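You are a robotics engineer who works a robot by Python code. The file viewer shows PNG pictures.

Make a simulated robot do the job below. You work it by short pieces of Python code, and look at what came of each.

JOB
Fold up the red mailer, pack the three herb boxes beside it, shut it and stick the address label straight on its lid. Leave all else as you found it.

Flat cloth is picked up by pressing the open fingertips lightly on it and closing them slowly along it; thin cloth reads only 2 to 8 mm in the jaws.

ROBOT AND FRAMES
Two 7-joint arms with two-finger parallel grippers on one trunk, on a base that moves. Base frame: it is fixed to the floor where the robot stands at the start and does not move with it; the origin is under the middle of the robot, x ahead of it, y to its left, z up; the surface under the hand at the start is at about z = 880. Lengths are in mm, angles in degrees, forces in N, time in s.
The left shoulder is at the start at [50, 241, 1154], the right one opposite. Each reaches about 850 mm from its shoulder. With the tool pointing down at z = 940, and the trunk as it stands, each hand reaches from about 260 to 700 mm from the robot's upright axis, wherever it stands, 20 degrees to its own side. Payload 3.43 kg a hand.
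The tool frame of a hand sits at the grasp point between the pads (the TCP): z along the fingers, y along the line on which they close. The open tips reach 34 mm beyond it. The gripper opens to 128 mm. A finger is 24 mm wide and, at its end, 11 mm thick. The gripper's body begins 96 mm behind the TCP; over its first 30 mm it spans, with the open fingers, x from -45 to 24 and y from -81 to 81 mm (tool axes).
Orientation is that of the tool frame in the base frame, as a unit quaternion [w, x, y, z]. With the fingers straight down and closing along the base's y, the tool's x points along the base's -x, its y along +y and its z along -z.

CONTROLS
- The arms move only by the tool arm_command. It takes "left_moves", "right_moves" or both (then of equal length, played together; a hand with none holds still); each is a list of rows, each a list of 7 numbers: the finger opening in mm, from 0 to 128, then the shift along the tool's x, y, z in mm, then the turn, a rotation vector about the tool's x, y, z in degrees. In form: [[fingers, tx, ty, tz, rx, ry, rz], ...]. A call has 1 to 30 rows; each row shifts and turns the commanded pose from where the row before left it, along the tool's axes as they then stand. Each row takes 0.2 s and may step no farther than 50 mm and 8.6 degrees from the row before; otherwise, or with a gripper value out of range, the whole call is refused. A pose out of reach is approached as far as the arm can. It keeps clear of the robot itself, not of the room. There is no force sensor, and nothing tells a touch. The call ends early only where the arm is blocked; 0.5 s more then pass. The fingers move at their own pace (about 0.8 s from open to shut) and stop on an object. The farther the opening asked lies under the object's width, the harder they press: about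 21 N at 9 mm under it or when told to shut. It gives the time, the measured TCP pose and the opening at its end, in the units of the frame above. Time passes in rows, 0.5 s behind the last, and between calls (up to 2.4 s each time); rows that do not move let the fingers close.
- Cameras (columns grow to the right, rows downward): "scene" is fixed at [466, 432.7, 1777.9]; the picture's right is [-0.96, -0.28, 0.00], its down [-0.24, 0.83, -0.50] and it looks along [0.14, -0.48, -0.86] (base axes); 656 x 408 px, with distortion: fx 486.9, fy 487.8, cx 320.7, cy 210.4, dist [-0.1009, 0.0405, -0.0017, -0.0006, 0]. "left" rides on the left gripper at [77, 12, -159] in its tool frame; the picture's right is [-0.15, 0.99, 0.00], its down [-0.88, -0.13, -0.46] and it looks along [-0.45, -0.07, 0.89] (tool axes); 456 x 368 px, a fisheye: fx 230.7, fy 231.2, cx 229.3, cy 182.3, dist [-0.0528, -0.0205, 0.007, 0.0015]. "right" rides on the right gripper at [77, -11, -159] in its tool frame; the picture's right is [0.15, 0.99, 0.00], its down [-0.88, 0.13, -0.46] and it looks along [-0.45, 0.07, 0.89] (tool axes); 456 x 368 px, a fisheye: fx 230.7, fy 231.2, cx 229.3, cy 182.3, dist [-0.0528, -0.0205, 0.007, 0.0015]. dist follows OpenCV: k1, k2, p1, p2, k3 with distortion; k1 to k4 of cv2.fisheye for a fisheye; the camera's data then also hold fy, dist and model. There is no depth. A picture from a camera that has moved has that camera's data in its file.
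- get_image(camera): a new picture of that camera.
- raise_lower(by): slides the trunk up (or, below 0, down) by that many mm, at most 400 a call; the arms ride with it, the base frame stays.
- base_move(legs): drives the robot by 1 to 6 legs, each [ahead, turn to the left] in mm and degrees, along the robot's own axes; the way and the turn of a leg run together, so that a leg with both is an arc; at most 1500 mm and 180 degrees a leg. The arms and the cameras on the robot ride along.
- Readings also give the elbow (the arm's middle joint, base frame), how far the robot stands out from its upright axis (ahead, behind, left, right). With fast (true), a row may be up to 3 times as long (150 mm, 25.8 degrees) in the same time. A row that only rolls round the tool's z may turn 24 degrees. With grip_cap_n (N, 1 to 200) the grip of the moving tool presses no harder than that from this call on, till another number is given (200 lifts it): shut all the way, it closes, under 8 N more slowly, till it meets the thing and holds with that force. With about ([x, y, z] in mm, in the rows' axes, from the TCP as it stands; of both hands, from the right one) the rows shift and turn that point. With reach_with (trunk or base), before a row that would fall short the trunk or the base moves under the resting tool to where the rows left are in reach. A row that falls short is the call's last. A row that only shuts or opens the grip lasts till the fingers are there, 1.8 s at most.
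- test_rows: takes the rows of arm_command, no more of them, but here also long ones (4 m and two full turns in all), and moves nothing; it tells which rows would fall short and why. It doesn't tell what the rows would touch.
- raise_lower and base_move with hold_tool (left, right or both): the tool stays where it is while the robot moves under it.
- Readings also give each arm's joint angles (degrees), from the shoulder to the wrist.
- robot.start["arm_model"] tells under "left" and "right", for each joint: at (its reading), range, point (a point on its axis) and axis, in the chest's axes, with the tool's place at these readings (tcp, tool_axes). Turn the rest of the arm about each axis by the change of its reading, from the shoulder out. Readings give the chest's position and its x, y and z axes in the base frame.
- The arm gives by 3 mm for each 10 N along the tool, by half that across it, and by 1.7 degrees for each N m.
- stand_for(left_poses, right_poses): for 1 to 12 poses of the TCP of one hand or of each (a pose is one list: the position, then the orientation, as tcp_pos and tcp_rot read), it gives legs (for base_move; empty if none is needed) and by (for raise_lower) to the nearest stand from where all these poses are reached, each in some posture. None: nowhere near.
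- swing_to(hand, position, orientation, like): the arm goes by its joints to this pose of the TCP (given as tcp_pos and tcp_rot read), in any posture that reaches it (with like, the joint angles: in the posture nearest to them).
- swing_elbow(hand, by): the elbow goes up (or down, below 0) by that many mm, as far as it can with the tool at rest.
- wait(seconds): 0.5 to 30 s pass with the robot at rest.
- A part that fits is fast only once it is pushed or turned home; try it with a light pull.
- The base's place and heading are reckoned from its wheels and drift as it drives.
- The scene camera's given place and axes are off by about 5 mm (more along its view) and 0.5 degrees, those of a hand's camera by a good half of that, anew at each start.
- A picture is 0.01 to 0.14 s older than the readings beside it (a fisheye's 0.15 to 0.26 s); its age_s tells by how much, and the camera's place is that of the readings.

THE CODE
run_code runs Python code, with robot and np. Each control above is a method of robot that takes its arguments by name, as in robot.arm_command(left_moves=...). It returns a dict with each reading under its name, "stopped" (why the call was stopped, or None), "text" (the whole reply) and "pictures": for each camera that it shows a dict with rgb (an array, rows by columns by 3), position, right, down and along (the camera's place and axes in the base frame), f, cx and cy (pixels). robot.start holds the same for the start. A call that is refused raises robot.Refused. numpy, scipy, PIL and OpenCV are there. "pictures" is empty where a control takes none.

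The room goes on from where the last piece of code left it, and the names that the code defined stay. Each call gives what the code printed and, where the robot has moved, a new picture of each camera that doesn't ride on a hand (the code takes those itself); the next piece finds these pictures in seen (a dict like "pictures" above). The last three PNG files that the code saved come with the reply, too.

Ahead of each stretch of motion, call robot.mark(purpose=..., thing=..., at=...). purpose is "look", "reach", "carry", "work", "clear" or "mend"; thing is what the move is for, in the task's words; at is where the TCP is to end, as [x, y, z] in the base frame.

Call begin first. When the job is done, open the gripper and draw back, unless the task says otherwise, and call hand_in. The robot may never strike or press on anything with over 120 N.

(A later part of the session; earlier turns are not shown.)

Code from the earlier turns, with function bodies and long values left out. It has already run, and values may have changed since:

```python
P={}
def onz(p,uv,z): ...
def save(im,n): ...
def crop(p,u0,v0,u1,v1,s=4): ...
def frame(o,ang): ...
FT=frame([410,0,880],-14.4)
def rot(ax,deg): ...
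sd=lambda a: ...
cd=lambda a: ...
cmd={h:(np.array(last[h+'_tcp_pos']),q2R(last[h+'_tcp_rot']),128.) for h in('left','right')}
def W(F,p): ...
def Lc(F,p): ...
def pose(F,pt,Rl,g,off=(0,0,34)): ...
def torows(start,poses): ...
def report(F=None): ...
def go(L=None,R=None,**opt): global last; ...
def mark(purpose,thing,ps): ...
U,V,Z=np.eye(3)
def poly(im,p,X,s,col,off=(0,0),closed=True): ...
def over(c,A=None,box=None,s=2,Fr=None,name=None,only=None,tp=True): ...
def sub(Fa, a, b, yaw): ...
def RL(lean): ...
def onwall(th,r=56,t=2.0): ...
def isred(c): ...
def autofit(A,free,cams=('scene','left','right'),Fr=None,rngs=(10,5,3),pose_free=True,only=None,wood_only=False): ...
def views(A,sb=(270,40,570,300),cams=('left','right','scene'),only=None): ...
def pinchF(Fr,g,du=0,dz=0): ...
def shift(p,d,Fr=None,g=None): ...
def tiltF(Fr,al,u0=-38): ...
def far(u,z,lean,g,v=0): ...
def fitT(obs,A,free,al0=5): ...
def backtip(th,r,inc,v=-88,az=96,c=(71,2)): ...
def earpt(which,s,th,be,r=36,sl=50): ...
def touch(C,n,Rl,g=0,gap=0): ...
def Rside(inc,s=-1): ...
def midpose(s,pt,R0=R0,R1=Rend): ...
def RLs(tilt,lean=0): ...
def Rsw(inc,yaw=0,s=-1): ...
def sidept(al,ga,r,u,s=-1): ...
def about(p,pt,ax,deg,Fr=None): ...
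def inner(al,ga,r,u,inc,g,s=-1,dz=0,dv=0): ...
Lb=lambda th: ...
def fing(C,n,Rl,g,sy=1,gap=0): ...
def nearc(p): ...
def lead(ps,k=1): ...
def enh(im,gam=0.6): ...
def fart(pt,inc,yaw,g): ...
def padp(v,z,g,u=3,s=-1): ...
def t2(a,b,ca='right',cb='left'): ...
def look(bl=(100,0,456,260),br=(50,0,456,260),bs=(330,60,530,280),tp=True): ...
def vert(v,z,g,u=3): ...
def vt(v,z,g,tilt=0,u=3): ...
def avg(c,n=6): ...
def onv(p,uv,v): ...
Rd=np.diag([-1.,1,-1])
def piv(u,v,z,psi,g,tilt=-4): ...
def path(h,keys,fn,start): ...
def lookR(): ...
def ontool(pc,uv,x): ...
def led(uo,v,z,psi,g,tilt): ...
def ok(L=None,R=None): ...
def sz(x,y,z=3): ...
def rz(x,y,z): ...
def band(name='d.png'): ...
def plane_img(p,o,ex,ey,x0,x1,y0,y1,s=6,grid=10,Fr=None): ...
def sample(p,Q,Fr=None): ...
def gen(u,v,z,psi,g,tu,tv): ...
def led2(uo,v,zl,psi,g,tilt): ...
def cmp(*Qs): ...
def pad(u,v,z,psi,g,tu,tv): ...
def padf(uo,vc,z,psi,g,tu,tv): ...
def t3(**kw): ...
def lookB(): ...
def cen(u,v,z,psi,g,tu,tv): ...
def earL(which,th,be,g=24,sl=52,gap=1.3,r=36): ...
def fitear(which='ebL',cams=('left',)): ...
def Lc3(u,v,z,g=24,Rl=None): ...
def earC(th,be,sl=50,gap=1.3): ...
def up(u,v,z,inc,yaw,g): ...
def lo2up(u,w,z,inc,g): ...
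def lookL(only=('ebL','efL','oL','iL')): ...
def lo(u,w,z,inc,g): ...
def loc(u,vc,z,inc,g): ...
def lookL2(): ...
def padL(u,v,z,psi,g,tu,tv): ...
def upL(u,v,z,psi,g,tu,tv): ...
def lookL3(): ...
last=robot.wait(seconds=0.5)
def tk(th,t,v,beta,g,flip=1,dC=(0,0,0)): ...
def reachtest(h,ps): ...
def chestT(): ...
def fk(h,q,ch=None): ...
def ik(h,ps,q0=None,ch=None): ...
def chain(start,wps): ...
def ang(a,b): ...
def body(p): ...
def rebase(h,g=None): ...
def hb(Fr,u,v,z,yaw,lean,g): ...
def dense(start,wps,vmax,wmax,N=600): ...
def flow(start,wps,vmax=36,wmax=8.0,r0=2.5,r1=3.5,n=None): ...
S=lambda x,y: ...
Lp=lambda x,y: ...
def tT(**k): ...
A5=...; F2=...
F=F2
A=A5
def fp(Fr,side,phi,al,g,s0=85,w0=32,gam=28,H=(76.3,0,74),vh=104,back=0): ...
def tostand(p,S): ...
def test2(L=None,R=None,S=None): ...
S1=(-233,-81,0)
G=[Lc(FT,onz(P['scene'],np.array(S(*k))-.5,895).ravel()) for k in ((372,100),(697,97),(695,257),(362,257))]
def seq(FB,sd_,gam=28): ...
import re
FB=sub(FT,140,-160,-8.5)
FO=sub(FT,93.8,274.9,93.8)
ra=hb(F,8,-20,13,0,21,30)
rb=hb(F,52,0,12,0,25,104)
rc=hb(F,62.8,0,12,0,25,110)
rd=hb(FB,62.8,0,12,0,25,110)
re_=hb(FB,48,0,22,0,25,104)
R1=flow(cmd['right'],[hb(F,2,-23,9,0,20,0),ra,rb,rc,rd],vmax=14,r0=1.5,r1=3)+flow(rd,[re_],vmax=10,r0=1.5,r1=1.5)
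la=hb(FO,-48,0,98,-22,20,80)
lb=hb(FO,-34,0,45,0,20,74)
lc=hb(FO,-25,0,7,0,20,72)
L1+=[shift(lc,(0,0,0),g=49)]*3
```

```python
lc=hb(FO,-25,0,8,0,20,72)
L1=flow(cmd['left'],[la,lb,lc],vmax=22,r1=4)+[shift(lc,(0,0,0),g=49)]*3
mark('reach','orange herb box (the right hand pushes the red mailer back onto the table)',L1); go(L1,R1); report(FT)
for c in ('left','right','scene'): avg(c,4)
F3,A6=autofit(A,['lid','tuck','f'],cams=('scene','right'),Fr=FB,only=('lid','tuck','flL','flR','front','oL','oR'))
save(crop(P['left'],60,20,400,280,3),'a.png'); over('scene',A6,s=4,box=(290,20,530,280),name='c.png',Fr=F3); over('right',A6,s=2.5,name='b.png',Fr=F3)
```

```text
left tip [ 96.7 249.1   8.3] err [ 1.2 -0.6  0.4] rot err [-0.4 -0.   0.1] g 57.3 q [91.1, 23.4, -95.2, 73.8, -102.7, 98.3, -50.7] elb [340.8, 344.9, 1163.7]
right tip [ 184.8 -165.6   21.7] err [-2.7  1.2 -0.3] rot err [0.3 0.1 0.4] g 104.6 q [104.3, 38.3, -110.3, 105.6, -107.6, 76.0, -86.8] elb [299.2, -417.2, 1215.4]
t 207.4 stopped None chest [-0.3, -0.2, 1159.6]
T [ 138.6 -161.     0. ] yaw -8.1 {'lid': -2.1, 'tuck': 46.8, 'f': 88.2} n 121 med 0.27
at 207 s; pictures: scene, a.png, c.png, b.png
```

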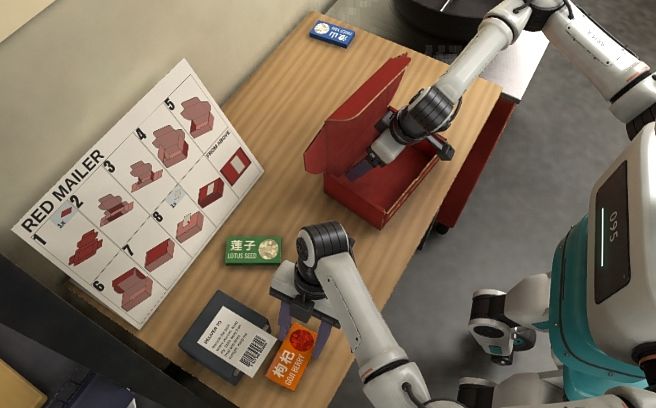

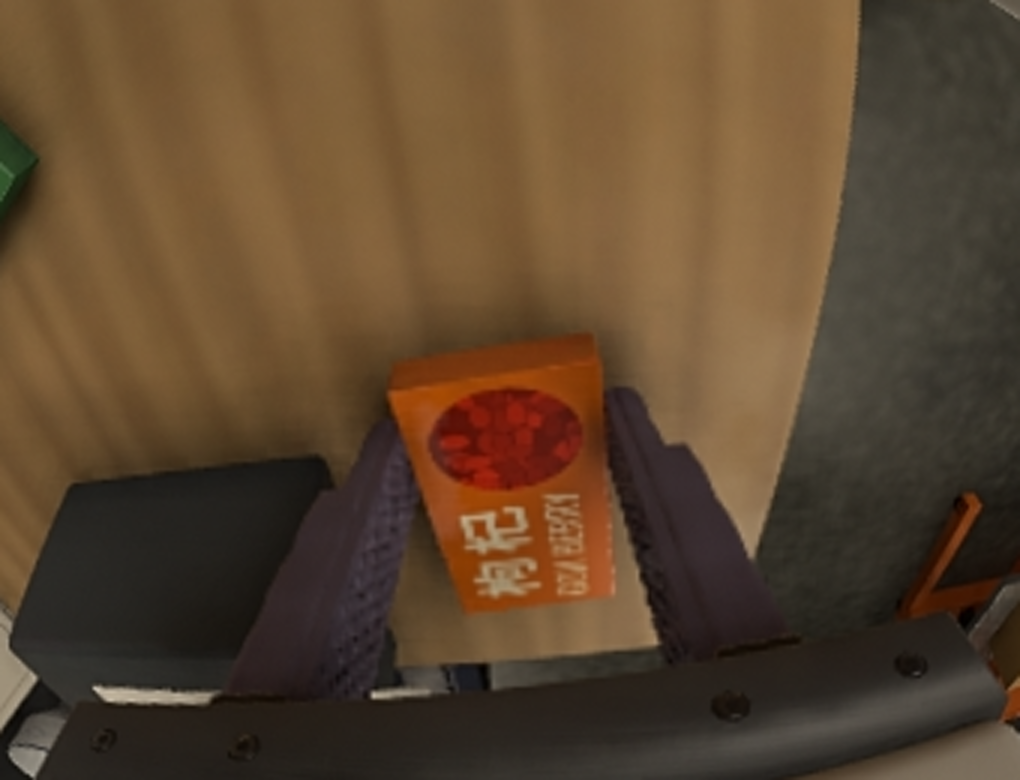

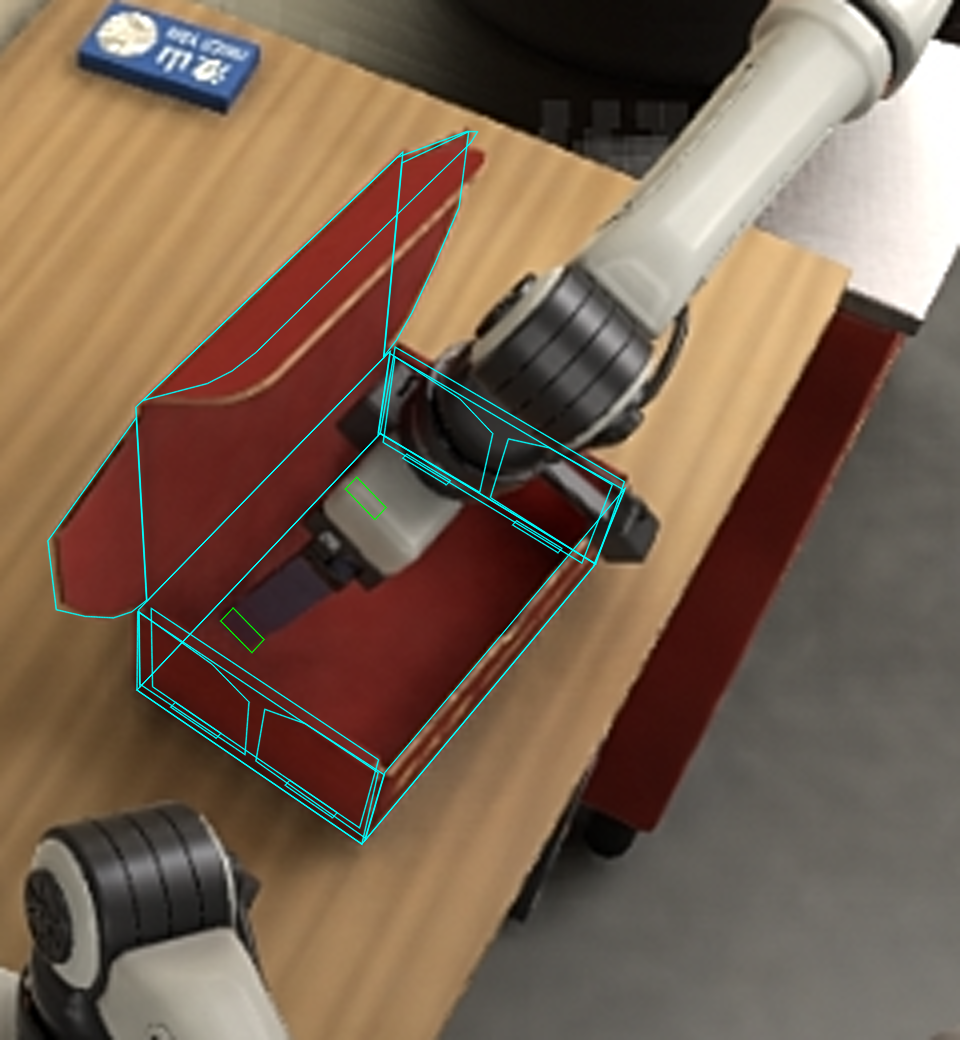

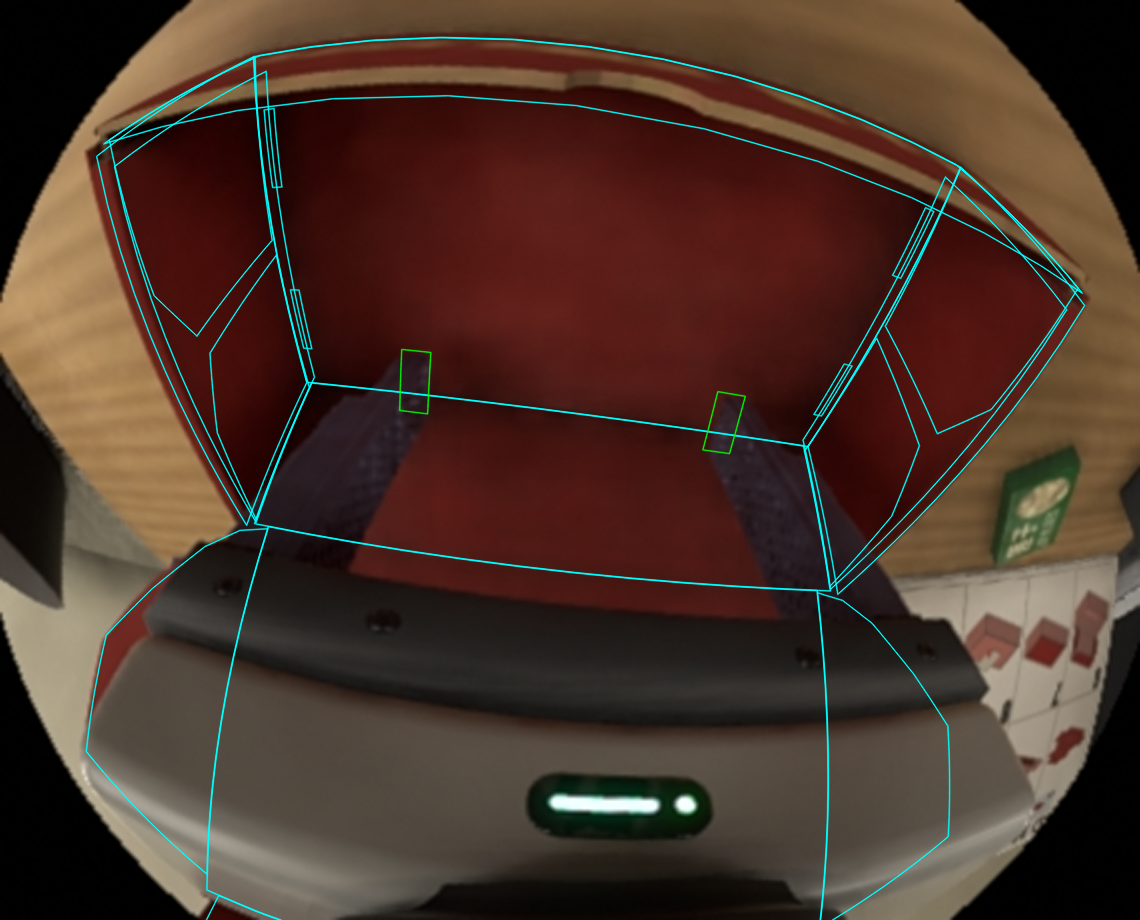

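```python
F=F3; A=dict(A6,tuck=58,f=85)
Bq=np.array([Lc(FT,onz(P['scene'],np.array((295+x/12,5+y/12))-.5,896).ravel()) for x,y in ((282,180),(722,320),(625,478),(175,335))]); print(Bq,Bq.mean(0))
R1=flow(cmd['right'],[hb(F,18,-3,72,0,25,90),hb(F,-5,-50,118,0,25,84),hb(F,15,-230,135,3,25,84),hb(FT,285,-482,130,0,25,84)],vmax=34)
pl=hb(F,-21,-38,11.3,0,20,49)
wl=[hb(FT,86,230,38,90,20,49),hb(FT,72,130,105,55,20,49),hb(FT,95,-40,125,10,20,49),hb(F,-24,-22,100,0,20,49),hb(F,-21,-38,45,0,20,49),pl]
L1=flow(cmd['left'],wl,vmax=32,r1=5)
def held(p,off=(25,0,0),lean=20):
    Rb=p[1]@(rot(V,-lean)@Rd).T; c=p[0]+34*p[1][:,2]
    return np.array([c+Rb@(np.array(off)+[a,b,-8]) for a in(-54,54) for b in(-29,29)])
for i in range(0,len(L1),2):
    j=min(i,len(R1)-1); print(i,np.round([Lc(F,x) for x in held(L1[i])]).astype(int).tolist(),np.round(Lc(F,R1[j][0])))
ok(L1,R1)
```

```text
[[ 522.3 -522.    16. ]
 [ 412.9 -531.6   16. ]
 [ 406.2 -474.9   16. ]
 [ 515.5 -464.2   16. ]] [ 464.2 -498.2   16. ]
0 [[-68, 374, 7], [-125, 363, 7], [-89, 480, 7], [-146, 468, 7]] [30.  2. 60.]
2 [[-78, 338, 44], [-136, 334, 44], [-86, 446, 44], [-144, 442, 44]] [  4.  -3. 103.]
4 [[-89, 289, 77], [-146, 300, 77], [-68, 395, 77], [-125, 406, 77]] [-18. -42. 146.]
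6 [[-94, 241, 97], [-146, 267, 97], [-46, 338, 97], [-98, 364, 97]] [ -22. -103.  158.]
8 [[-92, 189, 107], [-136, 228, 107], [-20, 270, 107], [-63, 308, 107]] [ -16. -166.  163.]
10 [[-88, 138, 114], [-119, 186, 114], [3, 196, 114], [-28, 245, 114]] [  -1. -227.  166.]
12 [[-79, 80, 117], [-98, 135, 117], [23, 114, 117], [5, 169, 117]] [  41. -272.  166.]
14 [[-69, 22, 113], [-78, 80, 113], [38, 39, 113], [29, 96, 113]] [ 101. -291.  164.]
16 [[-57, -34, 101], [-58, 24, 101], [51, -31, 101], [50, 27, 101]] [ 155. -298.  162.]
18 [[-50, -65, 56], [-50, -7, 56], [58, -65, 56], [58, -7, 56]] [ 176. -299.  161.]
20 [[-50, -67, 17], [-50, -9, 17], [58, -67, 17], [58, -9, 17]] [ 176. -299.  161.]
22 [[-50, -67, 3], [-50, -9, 3], [58, -67, 3], [58, -9, 3]] [ 176. -299.  161.]
23 {'left_moves': (30.8, 7.7), 'right_moves': (31.5, 0.9)} left hand would fall short: row 18, 19, 20 (row 18: the arm would meet the robot's body; short by 7.0 mm and 0.0 degrees; no clear posture reaches the last pose from here; it does with the tool turned by [-6.0, -14.0, 0.0] degrees about the base axes; with reach_with the robot looks for a place from which the rows are in reach)
at 207 s; pictures: scene
```

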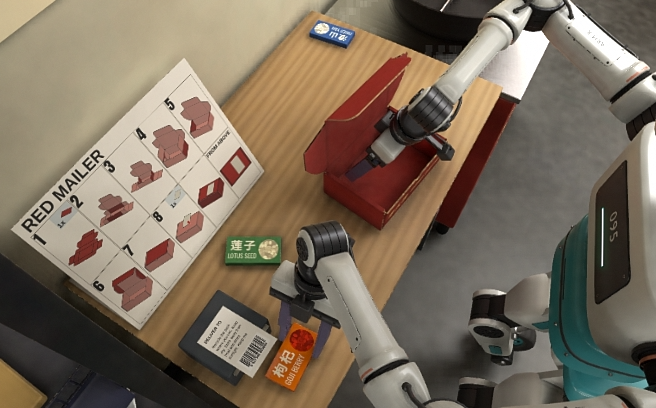

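```python
for uv in ((552,280),(556,250),(572,205),(470,300),(470,325),(460,390),(520,365)):
    print(uv,[np.round(onz(P['scene'],np.array(uv,float),z).ravel()).tolist() for z in ((700,880,1050) if uv[0]>540 else (50,200,350))])
pl=hb(F,-21,38,11.3,0,20,49)
wl=[hb(FT,86,230,38,90,20,49),hb(FT,72,140,100,56,20,49),hb(FT,95,10,122,12,20,49),hb(F,-24,52,100,0,20,49),hb(F,-21,38,45,0,20,49),pl]
L1=flow(cmd['left'],wl,vmax=30,r1=5)
for i in range(0,len(L1),2):
    j=min(i,len(R1)-1); print(i,np.round([Lc(F,x) for x in held(L1[i])]).astype(int).tolist(),np.round(Lc(F,R1[j][0])))
ok(L1,R1)
```

```text
(552, 280) [[50.0, -139.0, 700.0], [119.0, -44.0, 880.0], [184.0, 46.0, 1050.0]]
(556, 250) [[44.0, -223.0, 700.0], [115.0, -114.0, 880.0], [181.0, -11.0, 1050.0]]
(572, 205) [[9.0, -369.0, 700.0], [85.0, -236.0, 880.0], [157.0, -110.0, 1050.0]]
(470, 300) [[100.0, -313.0, 50.0], [132.0, -248.0, 200.0], [163.0, -184.0, 350.0]]
(470, 325) [[86.0, -217.0, 50.0], [119.0, -161.0, 200.0], [152.0, -105.0, 350.0]]
(460, 390) [[85.0, 22.0, 50.0], [118.0, 57.0, 200.0], [151.0, 93.0, 350.0]]
(520, 365) [[-110.0, -120.0, 50.0], [-60.0, -72.0, 200.0], [-10.0, -25.0, 350.0]]
0 [[-68, 374, 6], [-125, 363, 6], [-89, 480, 6], [-146, 469, 6]] [30.  2. 60.]
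2 [[-78, 340, 43], [-136, 336, 43], [-87, 448, 43], [-145, 443, 43]] [  4.  -3. 103.]
4 [[-90, 292, 74], [-147, 303, 74], [-69, 398, 74], [-126, 409, 74]] [-18. -42. 146.]
6 [[-95, 248, 93], [-147, 274, 93], [-46, 344, 93], [-98, 370, 93]] [ -22. -103.  158.]
8 [[-94, 205, 104], [-137, 244, 104], [-21, 285, 104], [-64, 324, 104]] [ -16. -166.  163.]
10 [[-91, 164, 111], [-122, 213, 111], [0, 221, 111], [-30, 270, 111]] [  -1. -227.  166.]
12 [[-81, 113, 114], [-98, 169, 114], [22, 145, 114], [5, 200, 114]] [  41. -272.  166.]
14 [[-66, 61, 107], [-71, 119, 107], [42, 72, 107], [36, 130, 107]] [ 101. -291.  164.]
16 [[-51, 17, 80], [-51, 75, 80], [57, 17, 80], [57, 75, 80]] [ 155. -298.  162.]
18 [[-50, 9, 32], [-50, 67, 32], [58, 9, 32], [58, 67, 32]] [ 176. -299.  161.]
20 [[-50, 9, 7], [-50, 67, 7], [58, 9, 7], [58, 67, 7]] [ 176. -299.  161.]
22 {'left_moves': (29.5, 7.9), 'right_moves': (31.5, 0.9)} every row is in reach
at 207 s; pictures: scene
```

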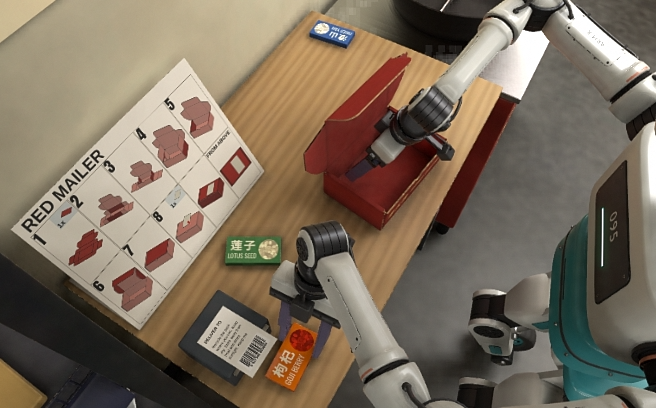

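```python
mark('carry','orange herb box',L1); go(L1,R1); report(F)
for c in ('left','right','scene'): avg(c,3)
over('left',A,s=3,box=(30,0,430,280),name='a.png',only=('front','back','oL','oR')); save(crop(P['right'],60,20,400,280,4),'b.png')
```

```text
left tip [-20.5  37.1  11.7] err [ 0.6 -0.9  0.5] rot err [-0.1  0.3  0.4] g 57.3 q [90.6, -7.6, -93.4, 74.5, -105.9, 77.0, -117.7] elb [354.9, 182.1, 1161.6]
right tip [ 189.5 -296.5  129.9] err [-0.6  0.6 -0.1] rot err [0.2 0.1 0.2] g 84.4 q [115.2, 71.0, -106.3, 79.3, -92.7, 75.9, -157.7] elb [161.5, -526.5, 1207.2]
t 212.1 stopped None chest [-0.2, -0.2, 1160.0]
at 212 s; pictures: scene, a.png, b.png
```

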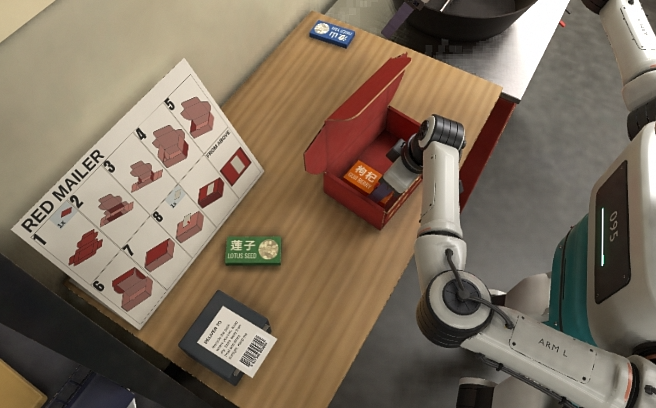

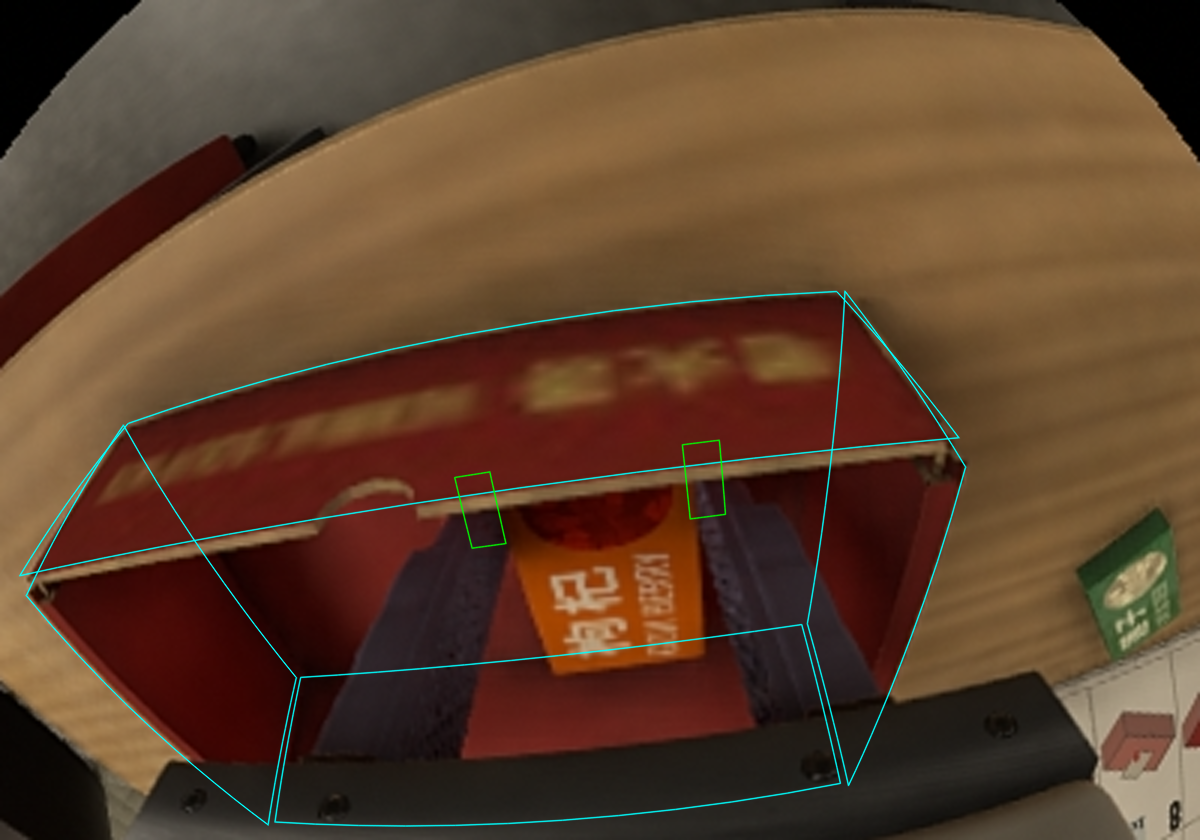

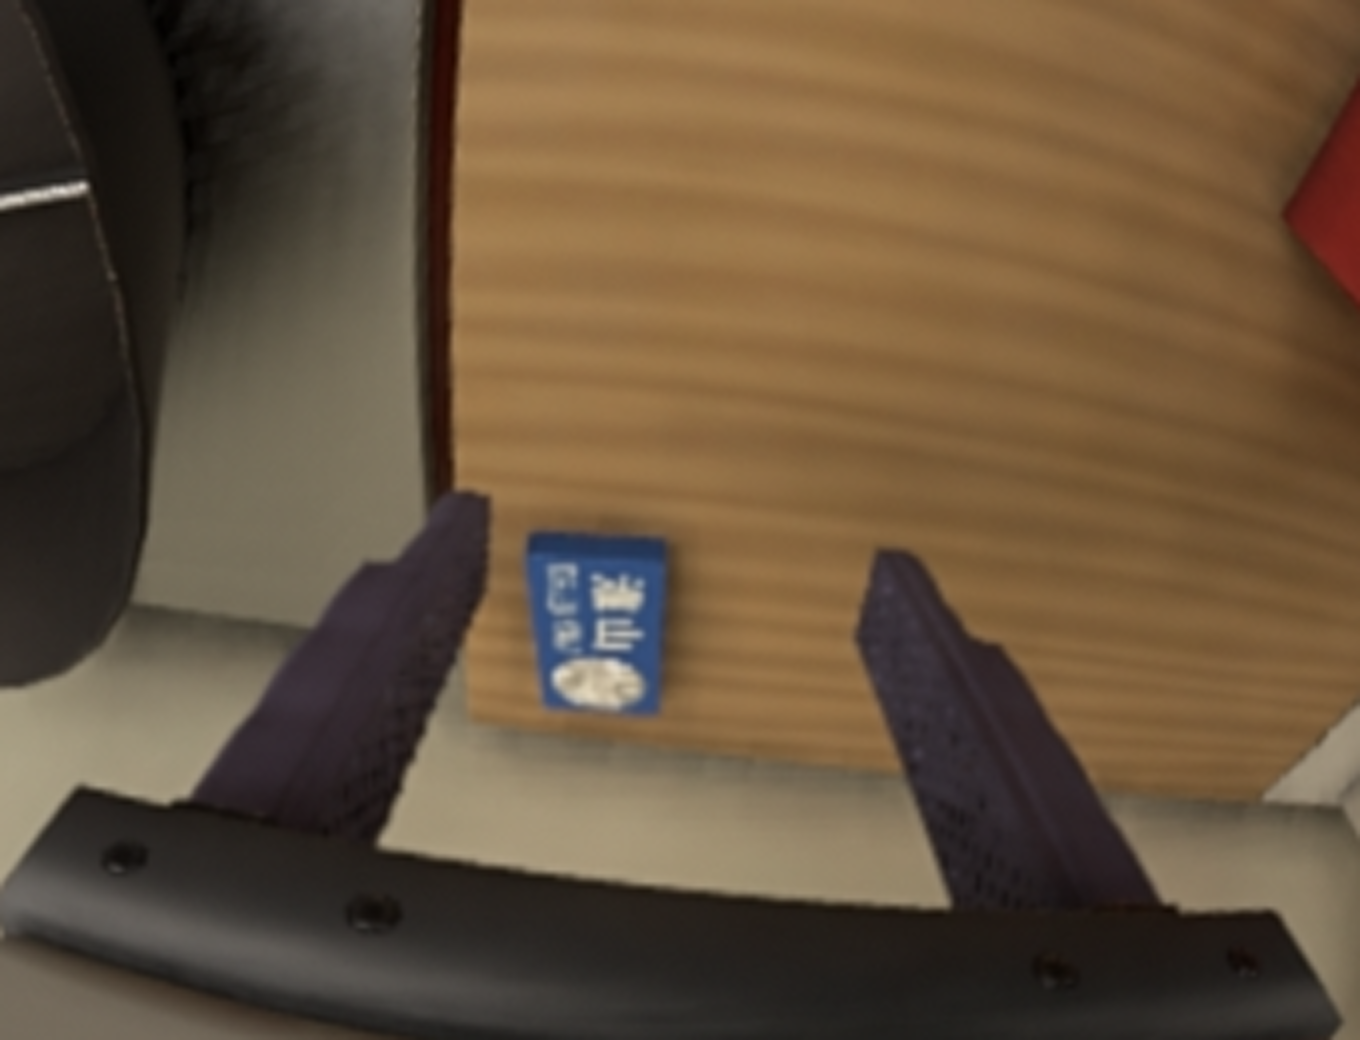

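```python
SB=lambda x,y:(295+x/12,5+y/12)
Bq=[]
for s_,r_ in (((282,180),(545,710)),((722,320),(530,556)),((625,478),(667,560)),((175,335),(659,716))):
    X,e=tT(right=Lp(*r_),scene=SB(*s_)); Bq.append(X); print(X,e)
Bq=np.array(Bq); d=Bq[0]+Bq[3]-Bq[1]-Bq[2]; yb=np.degrees(np.arctan2(d[1],d[0])); print(Bq.mean(0),yb)
FBl=sub(FT,*Bq.mean(0)[:2],yb); G=np.array(G); d=G[0]+G[3]-G[1]-G[2]; yg=np.degrees(np.arctan2(d[1],d[0])); print(G.mean(0),yg); FG=sub(FT,*G.mean(0)[:2],yg)
for S2 in ((-228,-93,-8.1),(-225,-95,-11)):
  for ln in (25,30):
    print(S2,ln,test2(R=[hb(FT,285,-482,130,0,25,84),hb(FBl,-60,0,60,0,ln,80),hb(FBl,-25,0,8,0,ln,72),hb(FBl,-80,0,100,0,ln,50),hb(F,0,-230,125,0,ln,50),hb(F,-22,-50,110,0,ln,50),hb(F,-21,-38,11,0,ln,50)],S=S2))
  print(test2(L=[hb(FT,190,85,120,25,20,80),hb(FG,-25,0,8,0,20,72),hb(FG,-70,0,100,0,20,50),hb(F,-25,150,120,0,20,50),hb(F,-21,0,110,0,20,50),hb(F,-21,0,27,0,20,50)],S=S2))
```

```text
[ 522.5 -522.3   15.5] [0.1 0.1]
[ 412.3 -531.2   15.5] [0.9 0.9]
[ 405.9 -475.4   14.4] [1.1 1.1]
[ 516.1 -465.2   14.8] [0.2 0.2]
[ 464.2 -498.5   15. ] 4.962317911901788
[277.9 138.2  15. ] 31.27875658777758
(-228, -93, -8.1) 25 right hand would fall short: row 3 (row 3: joint 7 at its end (1 is at the shoulder); short by 29.0 mm and 0.0 degrees; another posture of the arm reaches the last pose; with reach_with the robot looks for a place from which the rows are in reach)
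(-228, -93, -8.1) 30 right hand would fall short: row 5, 6, 7 (row 5: joint 4 at its end (1 is at the shoulder); short by 23.0 mm and 1.0 degrees; another posture of the arm reaches the last pose; with reach_with the robot looks for a place from which the rows are in reach)
every row is in reach
(-225, -95, -11) 25 right hand would fall short: row 3, 4 (row 3: joint 7 at its end (1 is at the shoulder); short by 45.0 mm and 0.0 degrees; another posture of the arm reaches the last pose; with reach_with the robot looks for a place from which the rows are in reach)
(-225, -95, -11) 30 right hand would fall short: row 5, 6 (row 5: joint 4 at its end (1 is at the shoulder); short by 12.0 mm and 1.0 degrees; another posture of the arm reaches the last pose; with reach_with the robot looks for a place from which the rows are in reach)
every row is in reach
at 212 s; pictures: scene
```

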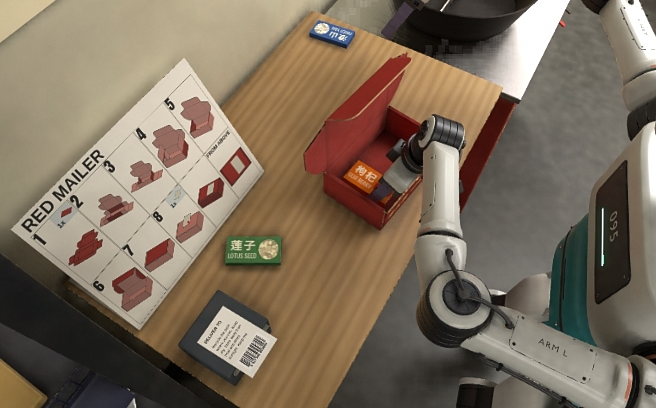

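```python
print(Lc(FT,[last['robot x, y, heading'][0],last['robot x, y, heading'][1],880]))
for S2 in ((-268,-68,14.4),(-248,-63,14.4),(-237,-81,0),(-228,-93,-8.1)):
  for ln in (24,28,32):
    print(S2,ln,test2(R=[hb(FBl,-70,0,90,0,ln,80),hb(FBl,-50,0,50,0,ln,80),hb(FBl,-25,0,8,0,ln,72),hb(FBl,-80,0,100,0,ln,50)],S=S2)[:120])
  print(test2(L=[hb(FG,-60,0,100,0,20,80),hb(FG,-25,0,8,0,20,72)],S=S2)[:120])
S3=(-398,-70,-8.1)
for ln in (24,28,32): print(ln,test2(R=[hb(FT,200,-460,125,0,ln,50),hb(F,-10,-230,125,0,ln,50),hb(F,-18,-50,110,0,ln,50),hb(F,-15,-38,11,0,ln,50)],S=S3)[:120])
print(test2(L=[hb(F,-25,150,120,0,20,50),hb(F,-21,0,110,0,20,50),hb(F,-21,0,27,0,20,50)],S=S3))
print(test2(seq(F,1),seq(F,-1),S=S3))
```

```text
[-394.  -100.3    0. ]
(-268, -68, 14.4) 24 right hand would fall short: row 3 (row 3: joint 7 at its end (1 is at the shoulder); short by 37.0 mm and 1.0 degrees; 
(-268, -68, 14.4) 28 every row is in reach
(-268, -68, 14.4) 32 every row is in reach
every row is in reach
(-248, -63, 14.4) 24 every row is in reach
(-248, -63, 14.4) 28 every row is in reach
(-248, -63, 14.4) 32 every row is in reach
every row is in reach
(-237, -81, 0) 24 right hand would fall short: row 3 (row 3: joint 7 at its end (1 is at the shoulder); short by 20.0 mm and 0.0 degrees; 
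(-237, -81, 0) 28 every row is in reach
(-237, -81, 0) 32 every row is in reach
every row is in reach
(-228, -93, -8.1) 24 right hand would fall short: row 3, 4 (row 3: joint 7 at its end (1 is at the shoulder); short by 45.0 mm and 0.0 degree
(-228, -93, -8.1) 28 right hand would fall short: row 3 (row 3: joint 7 at its end (1 is at the shoulder); short by 6.0 mm and 0.0 degrees; a
(-228, -93, -8.1) 32 every row is in reach
every row is in reach
24 right hand would fall short: row 3, 4 (row 3: the arm would meet the other arm; short by 144.0 mm and 0.0 degrees; the l
28 right hand would fall short: row 3, 4 (row 3: the arm would meet the other arm; short by 154.0 mm and 0.0 degrees; the l
32 right hand would fall short: row 3, 4 (row 3: the arm would meet the other arm; short by 158.0 mm and 0.0 degrees; the l
every row is in reach
right hand would fall short: row 3 (row 3: the arm is stretched; short by 5.0 mm and 2.0 degrees; another posture of the arm reaches the last pose; with reach_with the robot looks for a place from which the rows are in reach)
at 212 s; pictures: scene
```

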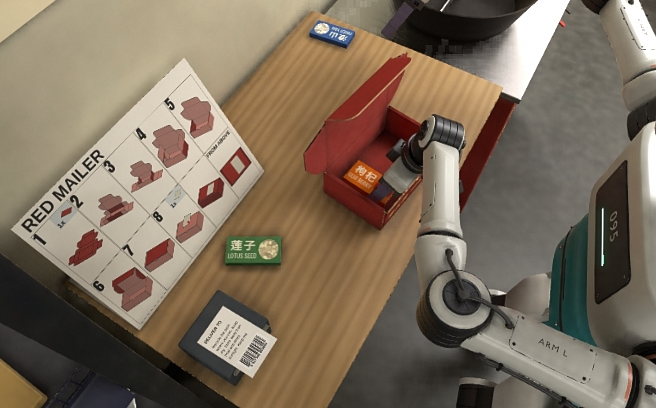

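```python
op=shift(cmd['left'],(0,0,0),g=68)
L1=[op]+flow(op,[hb(F,-26,40,55,0,20,68),hb(F,-38,70,112,4,20,74),hb(FT,82,70,112,31.3,20,80)],vmax=32)
if ok(L1):
    mark('clear','orange herb box',L1); go(L1); report(FT)
    e=L1[-1][0]+[150,0,0]; robot.mark(purpose='reach',thing='green and blue herb boxes',at=[float(a) for a in e])
    last=robot.base_move(legs=[[150,0]]); print(last['text']); rebase('left'); rebase('right')
for c in ('left','right','scene'): avg(c,4)
def hbox(Fr,z=15.5,l=54.5,w=28.7): return np.array([W(Fr,[a,b,z]) for a,b in((l,w),(l,-w),(-l,-w),(-l,w))])
def showq(c,Qs,box,s,name):
    im=crop(P[c],*box,s).copy()
    for Q in Qs: poly(im,P[c],Q,s,(0,255,255),box[:2])
    save(im,name)
showq('left',[hbox(FG)],(60,20,400,280),4,'a.png'); showq('right',[hbox(FBl)],(60,20,400,280),4,'b.png')
```

```text
13 {'left_moves': (28.6, 7.0)} every row is in reach
left tip [ 82.4  69.  112.7] err [ 0.5 -1.   0.8] rot err [0.  0.1 0. ] g 79.2 q [101.8, 16.5, -88.4, 95.8, -98.3, 95.8, -84.9] elb [345.6, 309.0, 1223.6]
right tip [ 284.2 -481.5  129.8] err [-0.8  0.4 -0.2] rot err [0.2 0.1 0.2] g 84.4 q [115.2, 71.0, -106.3, 79.3, -92.7, 75.9, -157.7] elb [161.5, -526.5, 1207.2]
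t 215.5 stopped None chest [-0.3, -0.3, 1160.0]
time_s: 217.2
left_tcp_pos: [647.4, 41.7, 1023.8]
left_tcp_rot: [0.17, -0.144, 0.975, 0.025]
left_gripper_width: 79.2
left_joint angles: [101.7, 16.5, -88.4, 95.5, -98.1, 95.7, -85.2]
left_elbow: [495.4, 311.9, 1222.3]
right_tcp_pos: [702.1, -534.0, 1040.3]
right_tcp_rot: [0.214, 0.122, 0.969, -0.025]
right_gripper_width: 84.4
right_joint angles: [115.2, 71.0, -106.3, 79.3, -92.7, 75.9, -157.7]
right_elbow: [312.7, -528.3, 1204.9]
trunk travel left (down, up): [-331.0, 70.0]
robot x, y, heading: [154.4, -3.6, 0.2]
stands out: [589.0, 280.0, 363.0, 592.0]
chest position: [150.4, 0.4, 1159.0]
chest axes: [[1.0, -0.001, -0.0003], [0.001, 1.0, 0.0], [0.0003, 0.0, 1.0]]
at 217 s; pictures: scene, a.png, b.png
```

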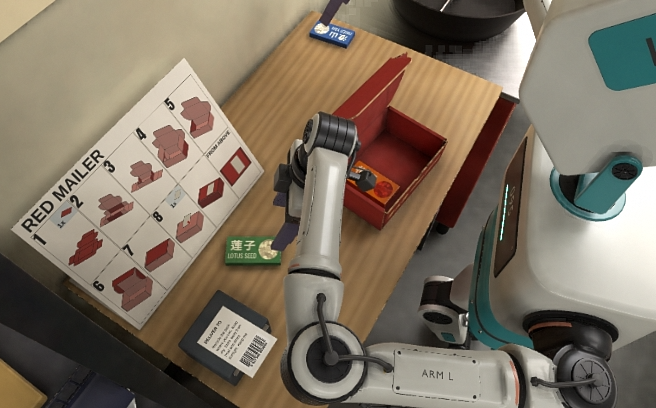

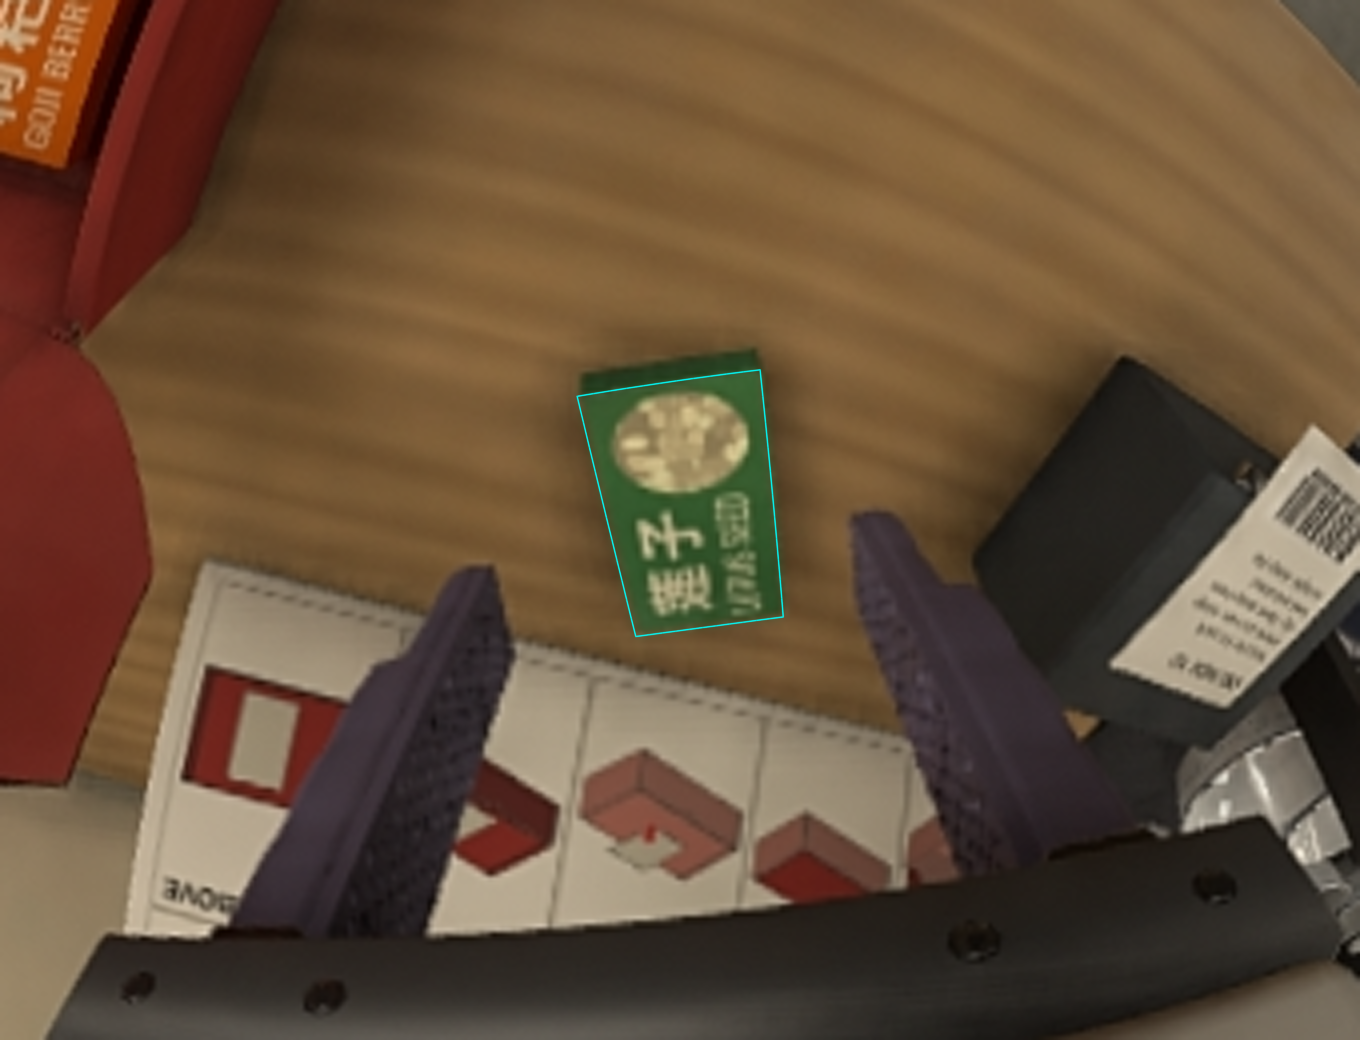

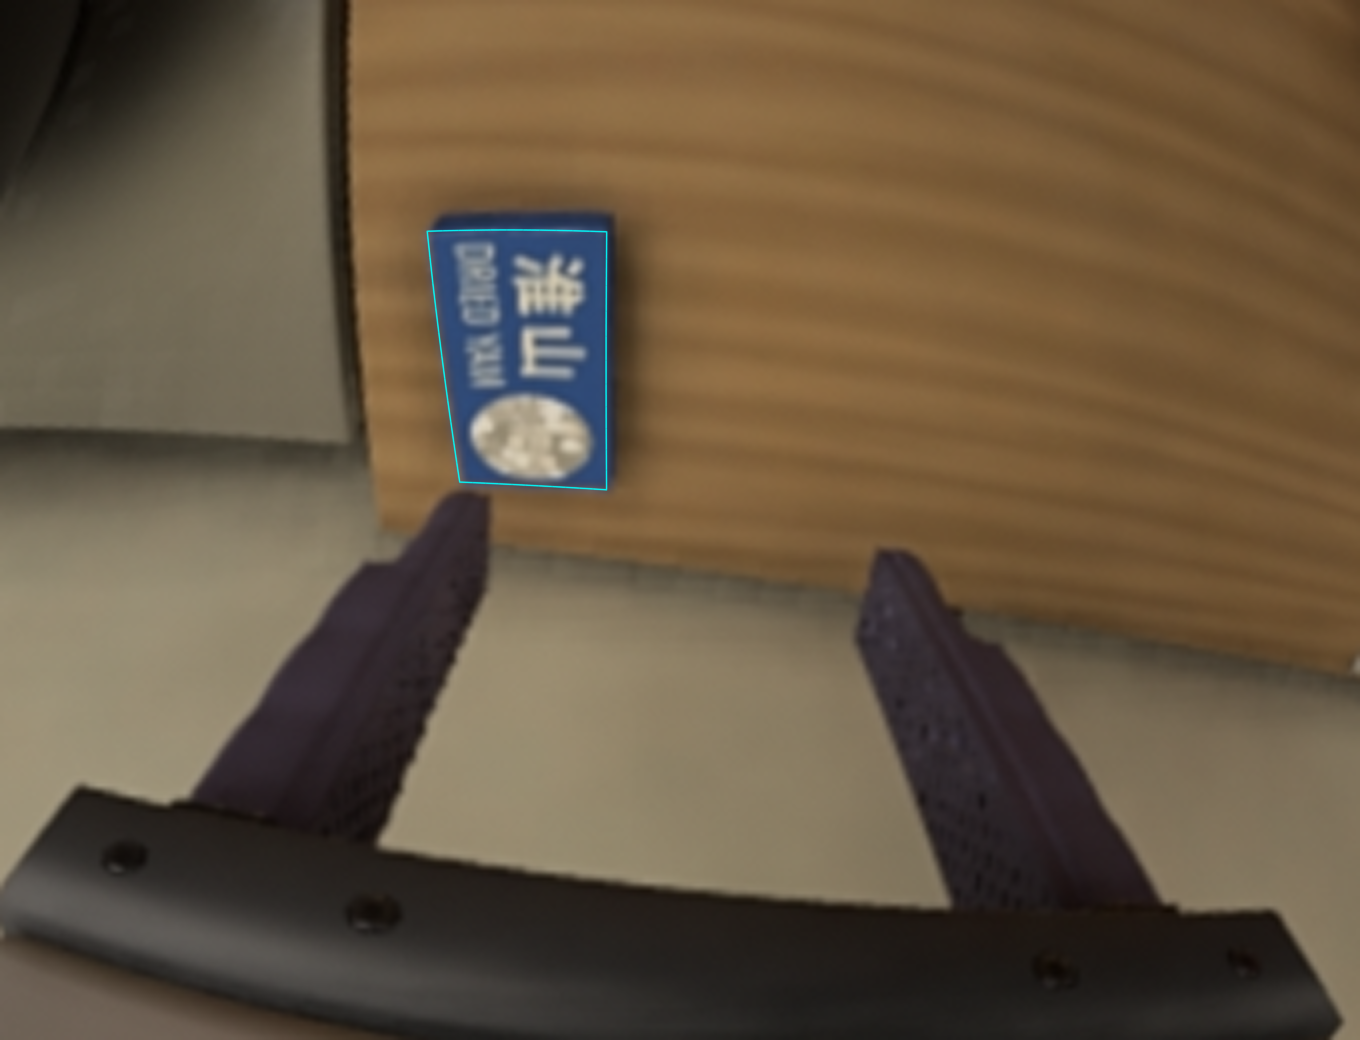

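```python
gl=hb(FG,-25,0,8,0,20,74); gr=hb(FBl,-22,1.3,8.7,0,26,76)
L1=flow(cmd['left'],[hb(FG,-35,0,45,0,20,78),gl],vmax=24,r1=4,n=10); R1=flow(cmd['right'],[hb(FBl,-30,3,45,0,26,80),gr],vmax=24,r1=4,n=10)
L1+=[shift(gl,(0,0,0),g=49)]*3; R1+=[shift(gr,(0,0,0),g=49)]*3
if ok(L1,R1): mark('reach','green and blue herb boxes',L1); go(L1,R1); report(FT)
for c in ('left','right'): avg(c,2)
showq('left',[hbox(FG)],(100,60,360,260),3,'a.png'); showq('right',[hbox(FBl)],(100,60,360,260),3,'b.png')
```

```text
13 {'left_moves': (15.5, 0.1), 'right_moves': (20.0, 1.3)} every row is in reach
left tip [257.2 124.7   7.6] err [ 0.6 -0.6 -0.4] rot err [ 0.2 -0.1 -0.1] g 57.4 q [92.8, 17.1, -95.4, 92.0, -107.6, 86.3, -87.0] elb [502.4, 311.6, 1163.6]
right tip [ 443.1 -496.9    8.1] err [ 1.   2.2 -0.6] rot err [0.  0.1 0. ] g 57.2 q [97.6, 74.4, -104.0, 71.6, -89.1, 58.6, -172.9] elb [302.3, -536.2, 1159.6]
t 220.6 stopped None chest [150.0, 0.9, 1151.7]
at 221 s; pictures: scene, a.png, b.png
```

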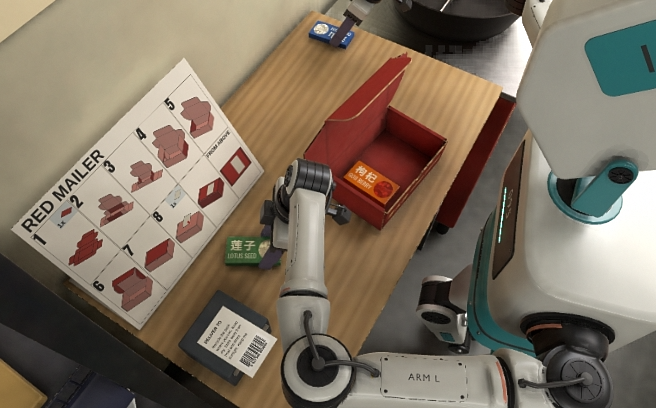

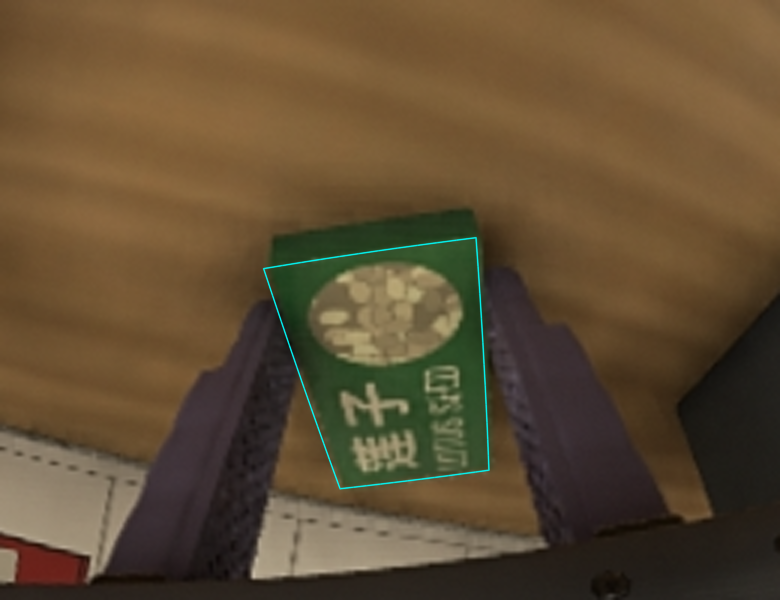

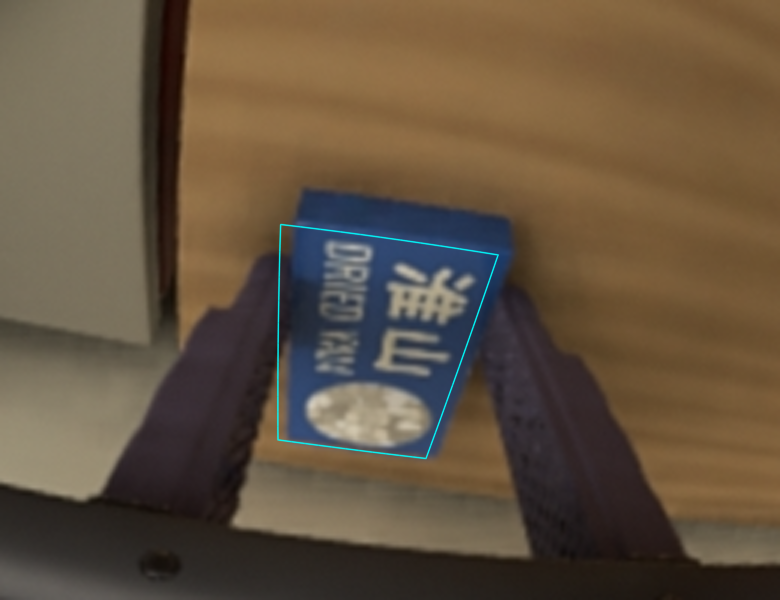

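```python
L1=flow(cmd['left'],[hb(FG,-42,0,50,0,20,49),hb(FT,135,72,115,10,20,49)],vmax=30,n=13); R1=flow(cmd['right'],[hb(FBl,-48,3,55,0,26,49),hb(FT,170,-445,120,-5,26,49)],vmax=32,n=13)
if ok(L1,R1):
    mark('carry','green and blue herb boxes',L1); go(L1,R1); report(FT)
    if not last['stopped']:
        last=robot.base_move(legs=[[-150,-22.5]],hold_tool='both'); print(last['text']); report(FT); rebase('left'); rebase('right')
x,y,h=last['robot x, y, heading']; print(Lc(FT,[x,y,880]),h+14.4,Lc(F,[x,y,880]))
for c in ('left','right','scene'): avg(c,4)
over('left',A,s=2.5,name='a.png'); over('right',A,s=2.5,name='b.png')
```

```text
13 {'left_moves': (17.7, 3.7), 'right_moves': (31.0, 1.5)} every row is in reach
left tip [135.7  71.8 115.2] err [ 0.7 -0.1  0.2] rot err [-0.1 -0.1 -0. ] g 57.4 q [102.8, 22.7, -83.7, 119.0, -94.3, 94.7, -88.3] elb [488.6, 340.6, 1222.6]
right tip [ 170.  -443.1  120.8] err [0.  1.8 0.8] rot err [ 0.1 -0.   0.2] g 57.2 q [114.3, 114.1, -85.7, 137.3, -94.7, 95.7, -140.0] elb [101.8, -530.6, 1112.6]
t 223.7 stopped None chest [150.2, -0.4, 1154.1]
time_s: 227.8
left_tcp_pos: [543.8, 36.5, 1028.2]
left_tcp_rot: [0.176, 0.04, 0.984, -0.008]
left_gripper_width: 57.4
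left_joint angles: [100.9, 45.8, -85.9, 109.4, -98.8, 95.5, -99.9]
left_elbow: [429.0, 337.8, 1199.6]
right_tcp_pos: [449.1, -467.0, 1030.4]
right_tcp_rot: [0.222, 0.162, 0.961, -0.037]
right_gripper_width: 57.2
right_joint angles: [102.5, 50.5, -91.9, 89.7, -97.5, 76.8, -143.1]
right_elbow: [64.1, -499.5, 1199.2]
trunk travel left (down, up): [-326.0, 75.0]
robot x, y, heading: [0.7, 29.5, -22.6]
stands out: [630.0, 280.0, 511.0, 531.0]
chest position: [3.6, 29.9, 1155.3]
chest axes: [[0.9235, -0.3837, -0.0002], [0.3837, 0.9235, 0.0], [0.0002, -0.0001, 1.0]]
left tip [132.1  70.6 116.3] err [-3.  -1.4  1.3] rot err [-0.  -0.3 -0.3] g 57.4 q [100.9, 45.8, -85.9, 109.4, -98.8, 95.5, -99.9] elb [429.0, 337.8, 1199.6]
right tip [ 168.9 -443.8  119.8] err [-1.1  1.1 -0.2] rot err [ 0.  -0.   0.3] g 57.2 q [102.5, 50.5, -91.9, 89.7, -97.5, 76.8, -143.1] elb [64.1, -499.5, 1199.2]
t 227.8 stopped None chest [3.6, 29.9, 1155.3]
[-403.8  -73.2    0. ] -8.200000000000001 [-549.3   10.4    0. ]
at 228 s; pictures: scene, a.png, b.png
```

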